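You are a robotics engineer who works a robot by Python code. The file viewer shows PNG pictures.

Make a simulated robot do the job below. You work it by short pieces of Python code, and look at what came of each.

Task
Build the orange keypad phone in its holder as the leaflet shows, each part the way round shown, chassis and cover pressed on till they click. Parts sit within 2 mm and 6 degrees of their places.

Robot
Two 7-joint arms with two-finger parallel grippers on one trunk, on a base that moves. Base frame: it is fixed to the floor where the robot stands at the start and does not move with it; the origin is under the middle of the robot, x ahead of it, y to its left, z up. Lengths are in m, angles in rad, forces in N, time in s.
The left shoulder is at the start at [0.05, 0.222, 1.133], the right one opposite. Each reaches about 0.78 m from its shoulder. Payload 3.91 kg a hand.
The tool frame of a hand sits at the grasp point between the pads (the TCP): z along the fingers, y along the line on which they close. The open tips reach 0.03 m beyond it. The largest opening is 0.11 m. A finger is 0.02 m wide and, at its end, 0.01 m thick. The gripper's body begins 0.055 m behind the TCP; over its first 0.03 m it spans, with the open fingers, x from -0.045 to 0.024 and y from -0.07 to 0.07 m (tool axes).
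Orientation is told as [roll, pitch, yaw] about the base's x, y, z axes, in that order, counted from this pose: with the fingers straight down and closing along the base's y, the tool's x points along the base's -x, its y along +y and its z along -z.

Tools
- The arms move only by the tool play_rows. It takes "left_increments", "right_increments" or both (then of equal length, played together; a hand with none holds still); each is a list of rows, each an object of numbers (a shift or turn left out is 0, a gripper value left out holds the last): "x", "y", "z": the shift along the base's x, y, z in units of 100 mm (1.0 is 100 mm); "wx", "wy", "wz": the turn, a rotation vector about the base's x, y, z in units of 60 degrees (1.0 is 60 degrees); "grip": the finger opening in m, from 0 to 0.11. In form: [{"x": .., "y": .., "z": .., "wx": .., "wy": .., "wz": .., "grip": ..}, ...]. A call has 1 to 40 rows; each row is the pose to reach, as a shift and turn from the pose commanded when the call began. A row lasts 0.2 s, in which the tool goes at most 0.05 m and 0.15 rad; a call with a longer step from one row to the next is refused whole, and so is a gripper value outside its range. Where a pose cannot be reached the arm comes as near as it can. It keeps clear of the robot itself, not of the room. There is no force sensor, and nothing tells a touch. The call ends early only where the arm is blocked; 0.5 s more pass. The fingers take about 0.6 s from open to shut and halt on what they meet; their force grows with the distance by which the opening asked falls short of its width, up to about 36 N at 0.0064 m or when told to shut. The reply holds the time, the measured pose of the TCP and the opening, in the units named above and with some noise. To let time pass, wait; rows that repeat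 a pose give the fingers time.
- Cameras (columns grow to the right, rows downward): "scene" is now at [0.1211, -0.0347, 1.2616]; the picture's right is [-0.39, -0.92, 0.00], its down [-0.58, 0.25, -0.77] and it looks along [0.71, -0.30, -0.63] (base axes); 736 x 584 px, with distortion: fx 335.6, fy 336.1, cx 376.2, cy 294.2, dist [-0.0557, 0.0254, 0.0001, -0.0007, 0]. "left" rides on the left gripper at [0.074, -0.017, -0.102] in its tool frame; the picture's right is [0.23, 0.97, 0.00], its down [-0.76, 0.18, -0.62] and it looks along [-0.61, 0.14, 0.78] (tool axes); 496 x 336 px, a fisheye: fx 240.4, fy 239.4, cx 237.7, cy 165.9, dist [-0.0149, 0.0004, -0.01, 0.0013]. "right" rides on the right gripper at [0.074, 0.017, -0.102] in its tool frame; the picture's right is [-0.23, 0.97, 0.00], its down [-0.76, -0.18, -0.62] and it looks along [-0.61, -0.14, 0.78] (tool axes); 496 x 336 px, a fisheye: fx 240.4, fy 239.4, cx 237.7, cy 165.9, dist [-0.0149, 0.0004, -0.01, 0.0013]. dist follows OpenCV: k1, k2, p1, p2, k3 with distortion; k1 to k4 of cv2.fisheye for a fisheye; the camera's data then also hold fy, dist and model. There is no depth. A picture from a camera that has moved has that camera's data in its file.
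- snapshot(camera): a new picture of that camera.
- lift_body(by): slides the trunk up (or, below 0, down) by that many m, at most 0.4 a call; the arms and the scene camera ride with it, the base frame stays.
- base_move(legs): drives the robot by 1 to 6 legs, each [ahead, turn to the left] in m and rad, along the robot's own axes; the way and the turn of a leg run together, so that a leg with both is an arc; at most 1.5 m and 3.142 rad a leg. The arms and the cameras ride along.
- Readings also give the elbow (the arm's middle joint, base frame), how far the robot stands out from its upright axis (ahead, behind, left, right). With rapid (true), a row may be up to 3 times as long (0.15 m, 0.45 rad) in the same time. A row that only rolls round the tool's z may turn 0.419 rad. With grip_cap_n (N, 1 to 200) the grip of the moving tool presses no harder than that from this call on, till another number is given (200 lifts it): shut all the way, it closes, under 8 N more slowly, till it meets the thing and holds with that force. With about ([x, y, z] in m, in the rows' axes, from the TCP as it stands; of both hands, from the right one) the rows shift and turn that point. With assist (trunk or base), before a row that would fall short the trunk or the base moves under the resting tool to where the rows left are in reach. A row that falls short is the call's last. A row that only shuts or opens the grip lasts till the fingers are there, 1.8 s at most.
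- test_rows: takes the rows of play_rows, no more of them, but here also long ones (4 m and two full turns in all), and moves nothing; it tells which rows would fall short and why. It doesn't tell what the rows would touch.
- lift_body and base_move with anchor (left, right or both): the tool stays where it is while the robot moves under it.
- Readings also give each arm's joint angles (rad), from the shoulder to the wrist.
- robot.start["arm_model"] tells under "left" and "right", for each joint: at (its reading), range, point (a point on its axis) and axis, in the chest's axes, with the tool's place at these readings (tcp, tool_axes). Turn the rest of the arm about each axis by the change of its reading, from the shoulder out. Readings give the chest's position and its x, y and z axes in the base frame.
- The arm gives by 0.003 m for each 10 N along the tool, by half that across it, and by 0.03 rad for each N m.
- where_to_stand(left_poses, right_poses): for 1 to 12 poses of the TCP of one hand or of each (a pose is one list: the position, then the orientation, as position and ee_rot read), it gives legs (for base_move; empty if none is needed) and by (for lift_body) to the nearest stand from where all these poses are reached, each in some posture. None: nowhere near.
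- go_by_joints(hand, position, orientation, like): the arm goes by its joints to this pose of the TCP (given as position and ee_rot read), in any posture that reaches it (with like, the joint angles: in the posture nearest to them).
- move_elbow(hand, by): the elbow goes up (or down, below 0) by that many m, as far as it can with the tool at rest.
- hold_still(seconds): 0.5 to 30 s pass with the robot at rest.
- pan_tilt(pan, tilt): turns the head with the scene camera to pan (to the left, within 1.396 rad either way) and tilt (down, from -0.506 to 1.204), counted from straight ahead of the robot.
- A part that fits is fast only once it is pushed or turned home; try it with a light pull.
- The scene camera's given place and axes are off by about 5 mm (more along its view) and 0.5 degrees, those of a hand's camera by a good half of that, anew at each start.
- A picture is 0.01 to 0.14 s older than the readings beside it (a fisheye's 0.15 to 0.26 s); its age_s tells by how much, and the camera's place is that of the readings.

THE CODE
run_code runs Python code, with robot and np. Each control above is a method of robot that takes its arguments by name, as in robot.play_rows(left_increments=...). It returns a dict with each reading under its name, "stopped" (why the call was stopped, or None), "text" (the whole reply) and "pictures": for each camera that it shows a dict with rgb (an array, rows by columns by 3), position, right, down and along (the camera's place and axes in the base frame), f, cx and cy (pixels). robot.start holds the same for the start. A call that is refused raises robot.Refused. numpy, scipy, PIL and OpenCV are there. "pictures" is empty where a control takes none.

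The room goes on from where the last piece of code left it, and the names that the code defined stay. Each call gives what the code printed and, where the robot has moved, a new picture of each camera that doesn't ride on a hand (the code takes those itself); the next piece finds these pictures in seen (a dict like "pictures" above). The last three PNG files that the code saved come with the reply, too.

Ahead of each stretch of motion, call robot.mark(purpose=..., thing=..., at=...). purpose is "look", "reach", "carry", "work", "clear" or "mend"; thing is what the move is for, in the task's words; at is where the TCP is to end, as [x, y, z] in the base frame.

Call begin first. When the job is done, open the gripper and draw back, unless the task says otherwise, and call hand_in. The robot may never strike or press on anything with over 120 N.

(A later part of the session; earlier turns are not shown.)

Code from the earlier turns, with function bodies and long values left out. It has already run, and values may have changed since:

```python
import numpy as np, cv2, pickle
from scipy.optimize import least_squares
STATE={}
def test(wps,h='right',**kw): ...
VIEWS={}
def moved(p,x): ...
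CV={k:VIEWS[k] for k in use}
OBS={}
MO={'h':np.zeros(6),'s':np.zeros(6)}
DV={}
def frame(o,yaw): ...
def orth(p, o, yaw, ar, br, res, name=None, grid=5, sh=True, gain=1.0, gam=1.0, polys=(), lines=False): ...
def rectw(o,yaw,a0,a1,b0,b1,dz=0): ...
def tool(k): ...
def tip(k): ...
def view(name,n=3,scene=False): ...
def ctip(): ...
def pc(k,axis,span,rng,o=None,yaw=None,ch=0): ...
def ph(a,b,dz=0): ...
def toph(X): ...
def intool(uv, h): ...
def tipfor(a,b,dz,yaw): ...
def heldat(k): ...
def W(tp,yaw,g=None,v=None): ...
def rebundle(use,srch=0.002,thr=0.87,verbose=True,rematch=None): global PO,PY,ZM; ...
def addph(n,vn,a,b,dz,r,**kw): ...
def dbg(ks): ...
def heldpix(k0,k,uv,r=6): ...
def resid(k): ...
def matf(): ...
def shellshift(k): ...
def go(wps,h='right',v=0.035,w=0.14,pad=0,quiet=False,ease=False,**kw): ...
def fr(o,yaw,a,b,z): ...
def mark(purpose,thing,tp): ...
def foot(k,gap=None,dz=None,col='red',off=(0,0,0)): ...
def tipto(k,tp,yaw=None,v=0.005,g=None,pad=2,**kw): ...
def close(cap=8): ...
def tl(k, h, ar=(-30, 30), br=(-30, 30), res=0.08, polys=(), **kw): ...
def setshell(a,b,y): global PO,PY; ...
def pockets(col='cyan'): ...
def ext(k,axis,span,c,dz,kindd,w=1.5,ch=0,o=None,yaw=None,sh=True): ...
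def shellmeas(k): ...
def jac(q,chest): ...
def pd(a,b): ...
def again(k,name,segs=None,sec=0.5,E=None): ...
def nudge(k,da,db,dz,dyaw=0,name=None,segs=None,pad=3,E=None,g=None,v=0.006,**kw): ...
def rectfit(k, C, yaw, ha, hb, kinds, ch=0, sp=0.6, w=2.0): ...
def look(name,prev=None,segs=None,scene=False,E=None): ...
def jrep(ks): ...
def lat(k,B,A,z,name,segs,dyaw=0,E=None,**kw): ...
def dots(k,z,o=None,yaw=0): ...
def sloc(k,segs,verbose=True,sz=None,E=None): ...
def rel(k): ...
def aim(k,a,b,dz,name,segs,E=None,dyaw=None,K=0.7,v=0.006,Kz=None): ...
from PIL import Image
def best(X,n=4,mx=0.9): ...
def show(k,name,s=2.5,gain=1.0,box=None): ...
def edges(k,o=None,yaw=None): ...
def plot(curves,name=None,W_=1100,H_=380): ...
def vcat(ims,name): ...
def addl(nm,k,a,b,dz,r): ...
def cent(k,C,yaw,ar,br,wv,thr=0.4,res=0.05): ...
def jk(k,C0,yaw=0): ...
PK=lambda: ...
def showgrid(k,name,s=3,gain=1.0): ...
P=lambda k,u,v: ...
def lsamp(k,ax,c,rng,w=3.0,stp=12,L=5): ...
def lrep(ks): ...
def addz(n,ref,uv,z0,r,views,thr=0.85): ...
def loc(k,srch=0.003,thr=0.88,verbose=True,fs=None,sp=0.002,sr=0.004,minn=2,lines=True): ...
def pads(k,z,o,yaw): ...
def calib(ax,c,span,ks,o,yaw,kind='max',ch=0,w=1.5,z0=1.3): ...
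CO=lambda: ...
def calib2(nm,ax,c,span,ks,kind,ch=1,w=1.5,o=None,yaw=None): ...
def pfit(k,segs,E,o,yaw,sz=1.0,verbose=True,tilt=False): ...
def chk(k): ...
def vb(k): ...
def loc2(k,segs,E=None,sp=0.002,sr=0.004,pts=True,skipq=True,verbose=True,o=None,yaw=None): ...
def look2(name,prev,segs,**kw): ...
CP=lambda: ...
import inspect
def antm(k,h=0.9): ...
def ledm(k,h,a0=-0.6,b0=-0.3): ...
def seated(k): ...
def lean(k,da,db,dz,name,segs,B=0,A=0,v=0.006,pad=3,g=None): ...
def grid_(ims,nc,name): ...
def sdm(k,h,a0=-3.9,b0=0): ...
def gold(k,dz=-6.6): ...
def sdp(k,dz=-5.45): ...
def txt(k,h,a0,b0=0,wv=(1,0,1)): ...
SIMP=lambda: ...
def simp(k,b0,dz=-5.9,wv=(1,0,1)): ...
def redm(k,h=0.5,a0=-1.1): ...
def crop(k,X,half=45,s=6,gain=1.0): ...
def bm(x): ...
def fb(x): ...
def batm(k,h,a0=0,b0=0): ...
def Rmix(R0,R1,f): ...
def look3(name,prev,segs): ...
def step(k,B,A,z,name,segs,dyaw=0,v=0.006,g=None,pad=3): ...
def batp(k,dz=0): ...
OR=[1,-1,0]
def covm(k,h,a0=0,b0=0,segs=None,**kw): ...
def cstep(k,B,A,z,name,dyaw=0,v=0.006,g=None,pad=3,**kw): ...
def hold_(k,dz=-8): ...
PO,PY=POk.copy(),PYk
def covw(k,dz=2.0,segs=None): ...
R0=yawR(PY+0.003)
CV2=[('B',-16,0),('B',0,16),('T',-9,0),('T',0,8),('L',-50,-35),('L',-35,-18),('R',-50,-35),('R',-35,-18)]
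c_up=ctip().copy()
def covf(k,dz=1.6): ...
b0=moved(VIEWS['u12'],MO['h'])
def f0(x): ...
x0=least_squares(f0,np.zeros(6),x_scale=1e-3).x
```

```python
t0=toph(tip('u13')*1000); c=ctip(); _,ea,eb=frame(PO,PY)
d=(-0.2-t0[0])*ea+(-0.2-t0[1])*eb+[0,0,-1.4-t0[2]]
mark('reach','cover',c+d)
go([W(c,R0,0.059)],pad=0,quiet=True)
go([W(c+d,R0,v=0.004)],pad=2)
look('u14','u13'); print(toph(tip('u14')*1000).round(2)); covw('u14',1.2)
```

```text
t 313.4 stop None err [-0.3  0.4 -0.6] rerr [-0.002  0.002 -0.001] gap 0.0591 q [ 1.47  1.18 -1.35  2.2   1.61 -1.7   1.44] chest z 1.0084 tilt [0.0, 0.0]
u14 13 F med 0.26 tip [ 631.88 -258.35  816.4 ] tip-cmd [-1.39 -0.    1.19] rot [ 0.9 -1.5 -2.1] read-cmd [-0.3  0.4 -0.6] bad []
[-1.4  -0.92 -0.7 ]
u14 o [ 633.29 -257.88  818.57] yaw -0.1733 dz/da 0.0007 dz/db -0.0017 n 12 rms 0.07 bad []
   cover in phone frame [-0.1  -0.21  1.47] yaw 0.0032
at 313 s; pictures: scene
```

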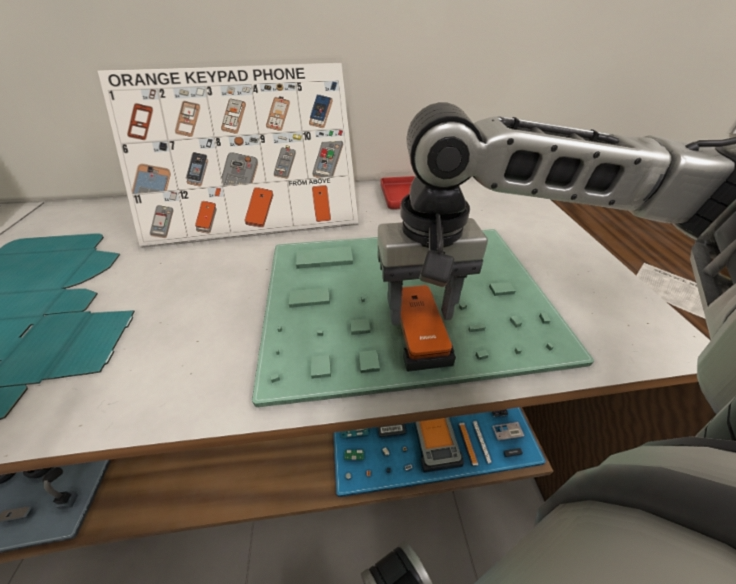

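```python
c=ctip()+0.4*eb
go([W(c,R0,0.046)],grip_cap_n=10,pad=2)
view('u15',n=8,scene=True); DV['u15']=DV['u14'].copy(); CV['u15']=moved(moved(VIEWS['u15'],MO['h']),DV['u15']); loc('u15')
covw('u15',1.3); o15,_=covm('u15',2.2,1.2,0,tilt=True)
mark('work','cover',c+[0,0,2.6])
go([W(c+[0,0,2.6],R0,v=0.0015)],pad=3)
view('u16',n=8,scene=True); DV['u16']=DV['u15'].copy(); CV['u16']=moved(moved(VIEWS['u16'],MO['h']),DV['u16']); loc('u16')
covw('u16',3.8); o16,_=covm('u16',2.2,1.2,0,tilt=True); print(STATE['chest axes'][2])
ims=[tl(k,o[2],(o[0]+27,o[0]+46),(-10,10),0.035,gain=4) for k,o in (('u15',o15),('u16',o16))]
grid_(ims,2,'a.png')
ims=[tl(k,o[2],(o[0]-70,o[0]-52),(-33,33),0.05,gain=2.5) for k,o in (('u15',o15),('u16',o16))]
grid_(ims,1,'b.png')
ims=[Image.fromarray(np.clip(VIEWS[k+'_s']['rgb']*1.6,0,255).astype(np.uint8)).crop((395,325,465,380)).resize((770,605),Image.BICUBIC) for k in ('u15','u16')]
grid_(ims,2,'c.png')
```

```text
t 314.8 stop None err [-0.3  0.1 -0.5] rerr [-0.002  0.002 -0.001] gap 0.0516 q [ 1.47  1.18 -1.35  2.2   1.61 -1.7   1.44] chest z 1.0084 tilt [0.0, 0.0]
u15 12 F med 0.29 tip [ 632.43 -257.99  815.82] tip-cmd [-0.92 -0.04  0.61] rot [ 0.4 -1.1 -1.8] read-cmd [-0.3  0.1 -0.5] bad []
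u15 o [ 633.31 -257.93  818.48] yaw -0.1728 dz/da 0.0006 dz/db -0.0028 n 12 rms 0.05 bad []
   cover in phone frame [-0.07 -0.26  1.38] yaw 0.0037
u15_t o [0.85 0.21 2.68] yaw 0.0027 dz/da -0.0006 dz/db -0.0041 n 12 rms 0.05 bad []
t 315.9 stop None err [-0.9 -0.4 -0.8] rerr [-0.002  0.002 -0.001] gap 0.0516 q [ 1.48  1.18 -1.35  2.2   1.62 -1.7   1.44] chest z 1.0084 tilt [0.0001, 0.0]
u16 15 F med 0.19 tip [ 631.56 -257.82  818.43] tip-cmd [-1.78  0.14  0.62] rot [ 0.4 -1.9 -1.7] read-cmd [-0.9 -0.4 -0.8] bad []
u16 o [ 632.44 -257.76  821.15] yaw -0.1723 dz/da -0.0002 dz/db 0.0069 n 12 rms 0.05 bad []
   cover in phone frame [-0.95 -0.24  4.05] yaw 0.0042
u16_t o [0.87 0.21 2.68] yaw 0.0027 dz/da -0.0016 dz/db 0.0051 n 12 rms 0.05 bad []
[0.0001, 0.0, 1.0]
at 316 s; pictures: scene, a.png, b.png, c.png
```

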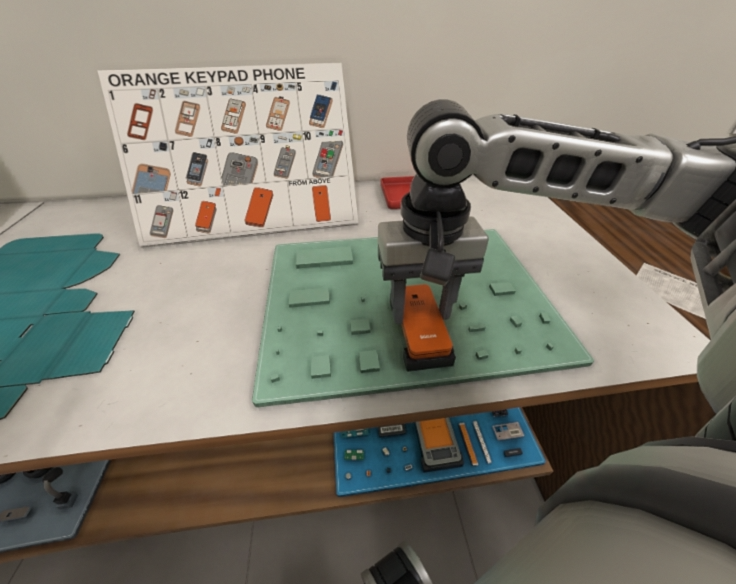

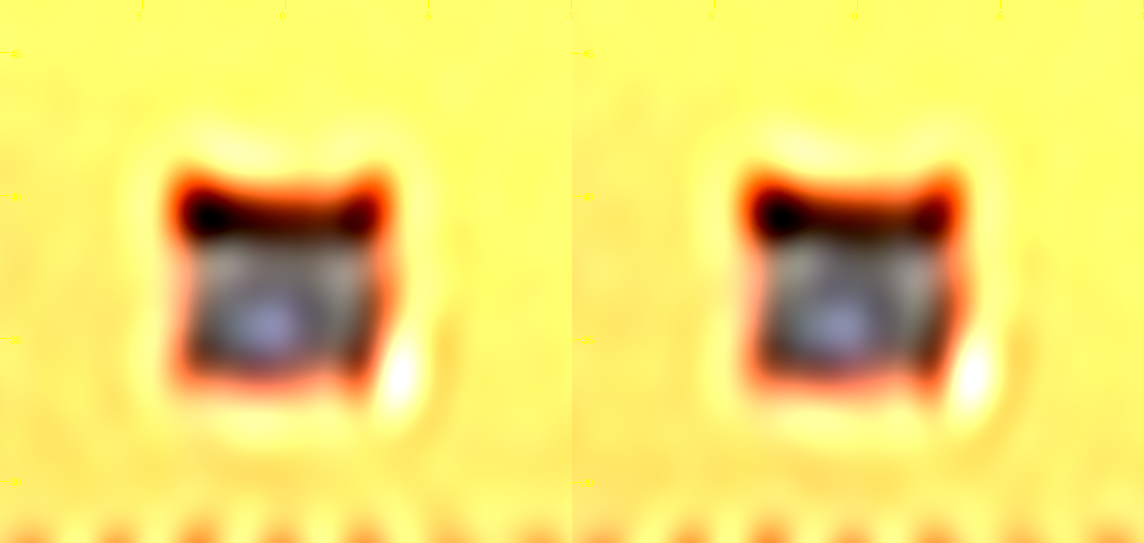

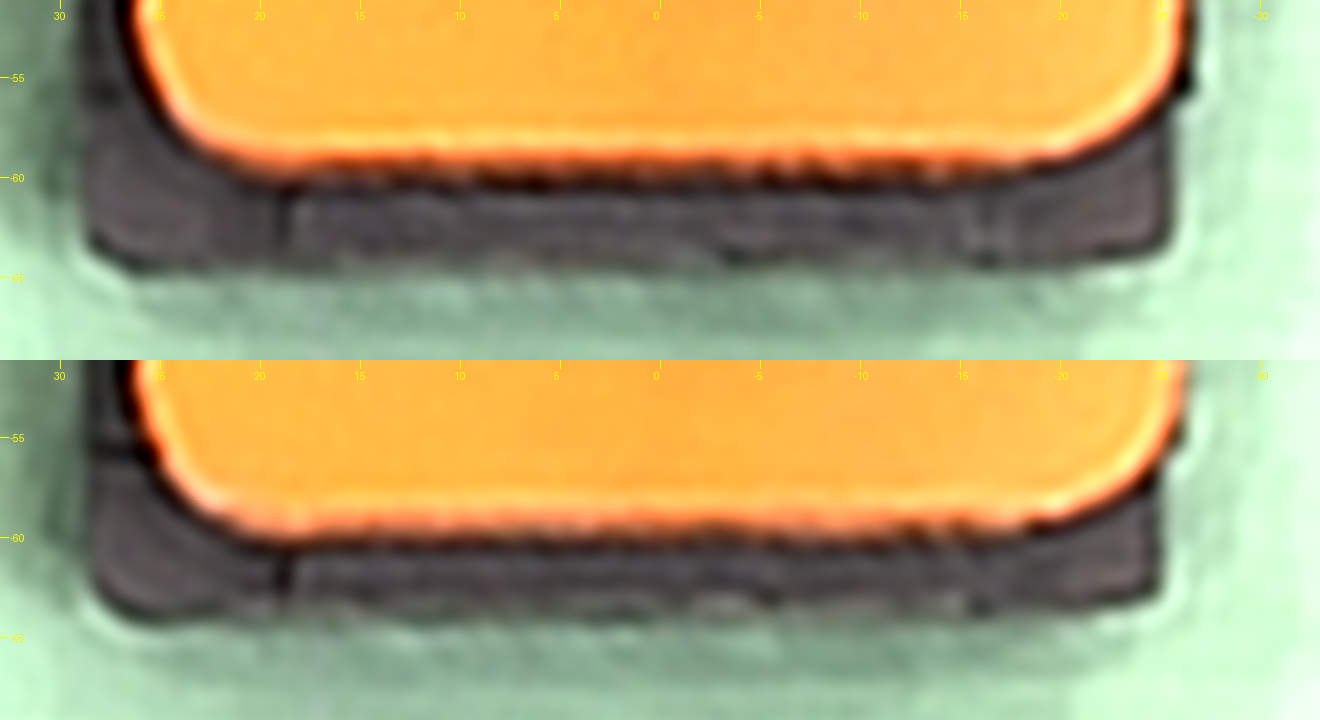

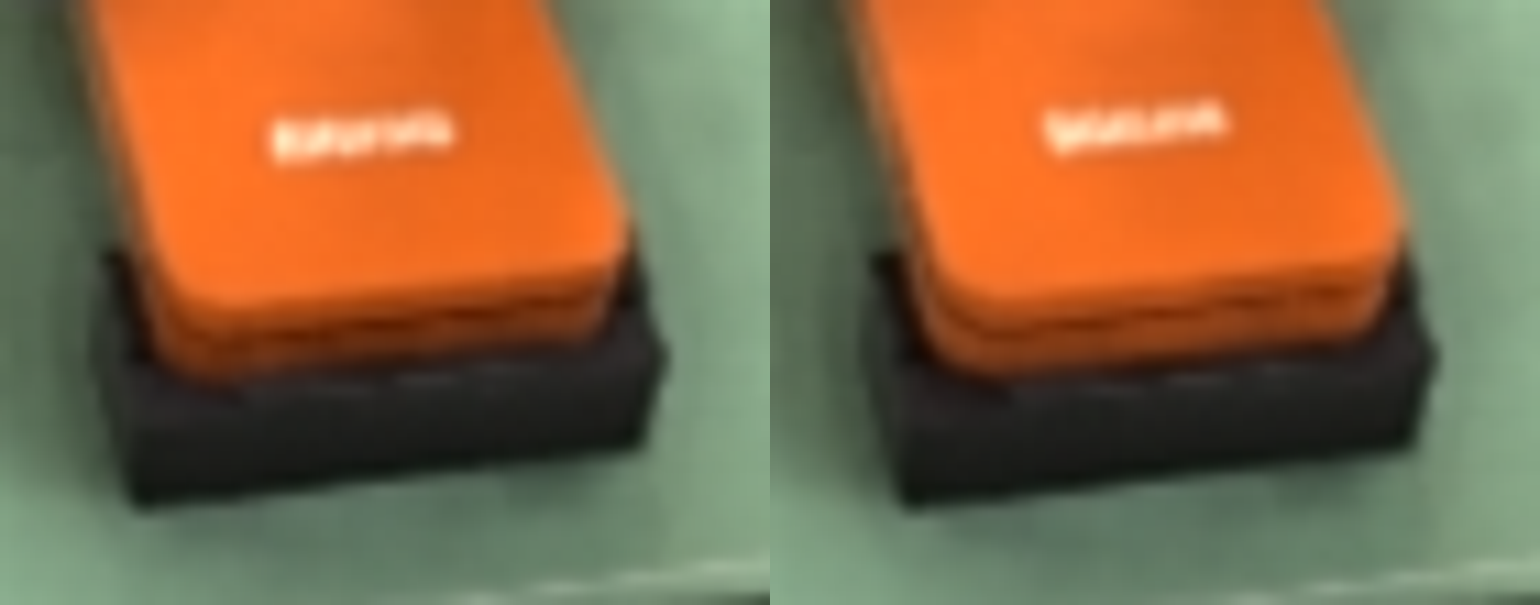

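```python
c=ctip(); mark('carry','phone',c+[0,0,-3.2])
go([W(c+0.5*ea+[0,0,-3.2],R0,v=0.0015)],pad=3)
look('u17','u16'); covw('u17',1.3); print(STATE['chest axes'][2])
```

```text
t 317.2 stop None err [-0.7  0.2  0.3] rerr [ 0.     0.002 -0.001] gap 0.0516 q [ 1.47  1.18 -1.35  2.2   1.61 -1.7   1.43] chest z 1.0084 tilt [0.0, 0.0]
u17 13 F med 0.26 tip [ 632.41 -258.19  815.85] tip-cmd [-1.43 -0.15  1.24] rot [ 1.1 -1.3 -1.6] read-cmd [-0.7  0.2  0.3] bad []
u17 o [ 633.25 -258.16  818.59] yaw -0.1727 dz/da -0.0002 dz/db 0.0015 n 12 rms 0.06 bad []
   cover in phone frame [-0.09 -0.49  1.49] yaw 0.0038
[0.0, 0.0, 1.0]
at 317 s; pictures: scene
```

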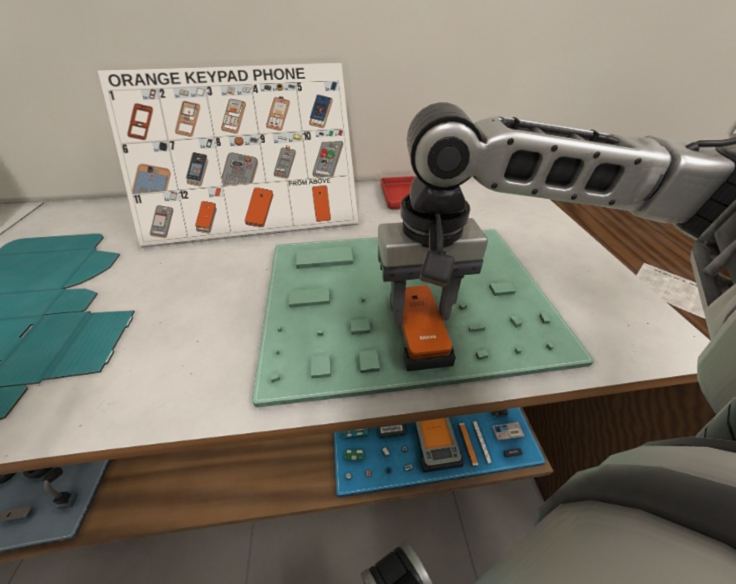

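```python
c=ctip(); end=c+np.array([-45,-70,130]); mark('clear','phone',end)
go([W(c,R0,0.066)],pad=1,quiet=True)
go([W(c+[0,0,22],R0,0.075,v=0.012)],pad=2)
look('u18','u17'); covw('u18',1.3)
wps=[W(c+[-8,-10,65],R0),W(end,R0,0.085)]
print(test(wps)); go(wps,v=0.035,pad=2)
view('z1',n=4,scene=True); show('z1','a.png',2.5)
Image.fromarray(np.clip(VIEWS['z1_s']['rgb']*1.2,0,255).astype(np.uint8)).crop((240,215,610,420)).resize((1480,820),Image.BICUBIC).save('b.png')
orth(CV['u18'],PO+[0,0,0.0013],PY,(-72,68),(-42,42),0.13,name='c.png',gain=1.2,polys=[(rectw(PO,PY,-59.9,59.7,-26.3,25.9,dz=1.3),'cyan')])
```

```text
t 318.9 stop None err [ 0.1  1.3 -0.9] rerr [ 0.     0.002 -0.001] gap 0.0748 q [ 1.51  1.17 -1.32  2.19  1.67 -1.74  1.44] chest z 1.0084 tilt [0.0, 0.0]
u18 11 FL med 0.37 tip [ 632.89 -257.19  835.97] tip-cmd [-0.95  0.86 -0.65] rot [-3.  -4.5 -2.8] read-cmd [ 0.1  1.3 -0.9] bad []
u18 o [ 633.19 -257.74  818.72] yaw -0.1736 dz/da 0.0043 dz/db -0.0075 n 12 rms 0.06 bad []
   cover in phone frame [-0.22 -0.09  1.62] yaw 0.0029
every row is in reach
t 320.7 stop None err [-0.1  1.  -1.8] rerr [ 0.     0.002 -0.001] gap 0.0849 q [ 1.8   1.38 -1.19  2.21  2.   -2.01  1.36] chest z 1.0088 tilt [0.0, 0.0]
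at 321 s; pictures: scene, a.png, b.png, c.png
```

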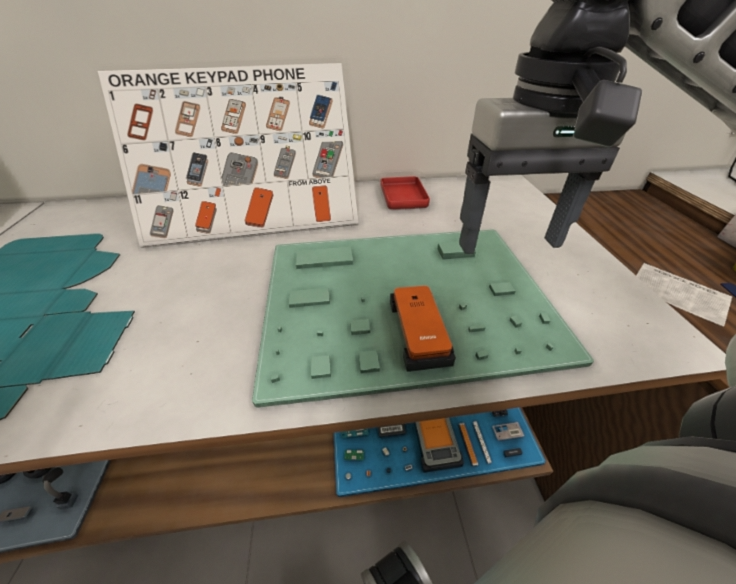

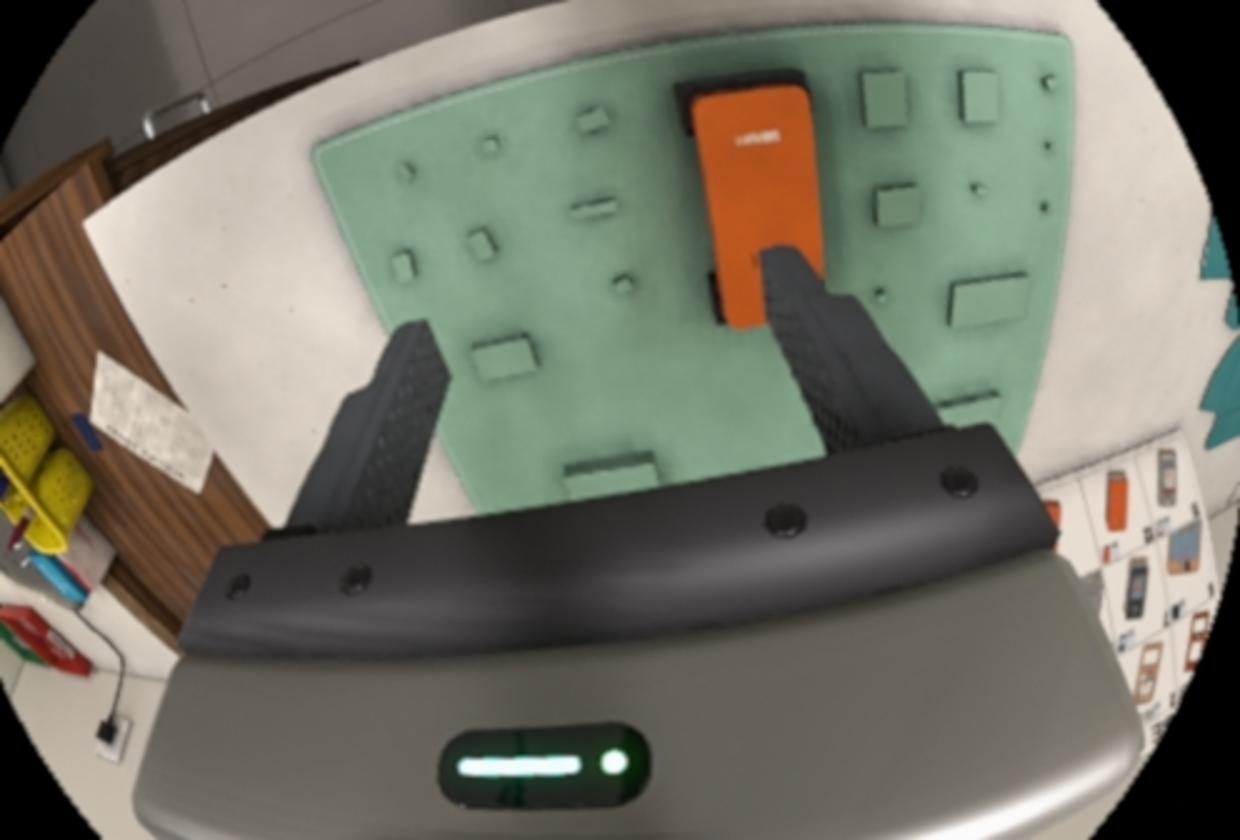

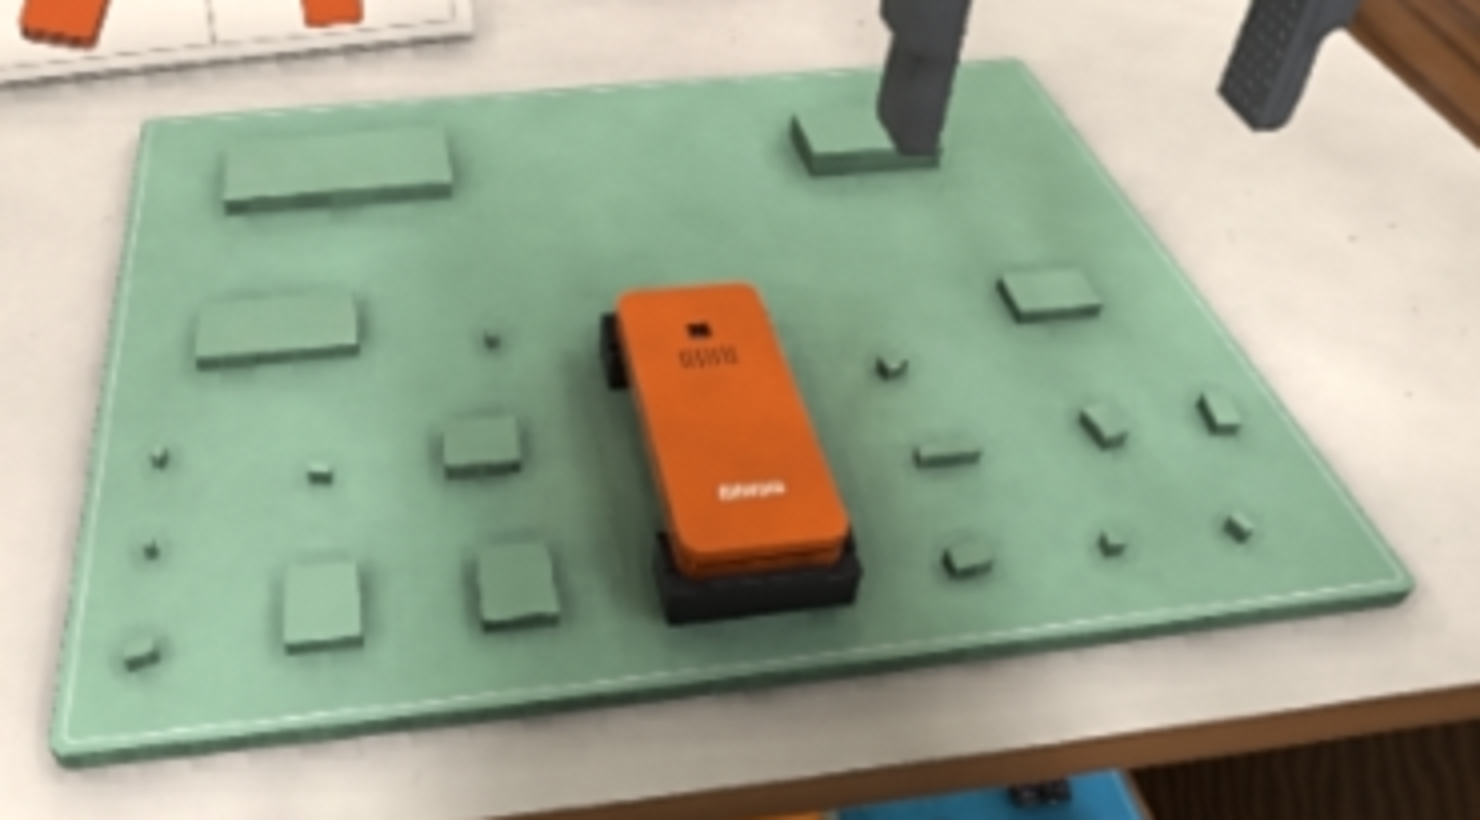

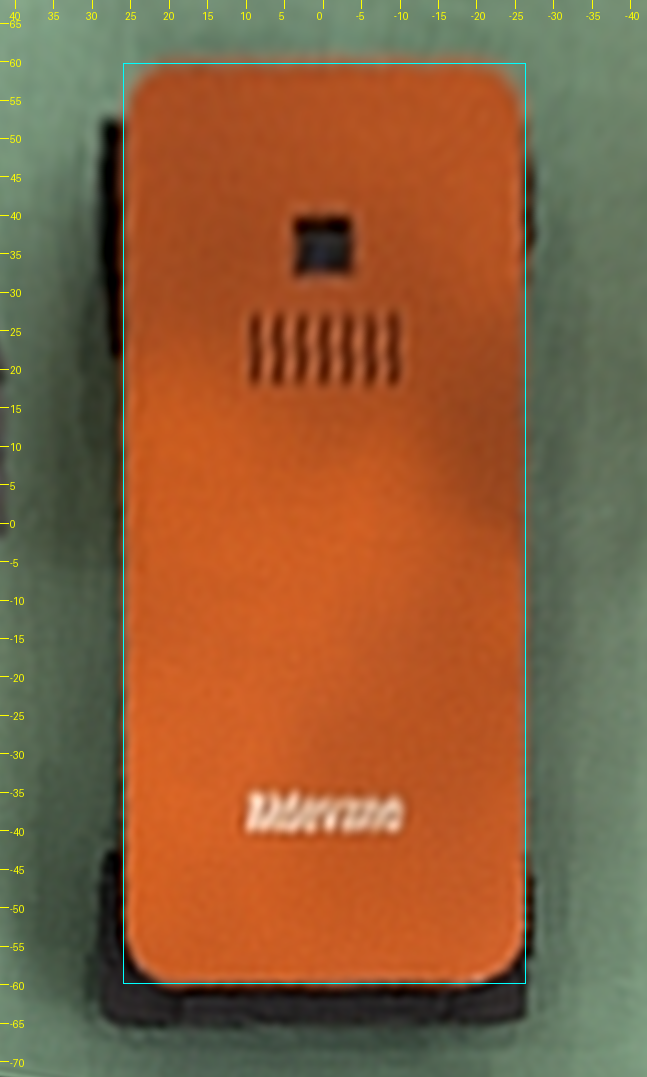

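Request:
hand_in()

```text
Handed in.
```

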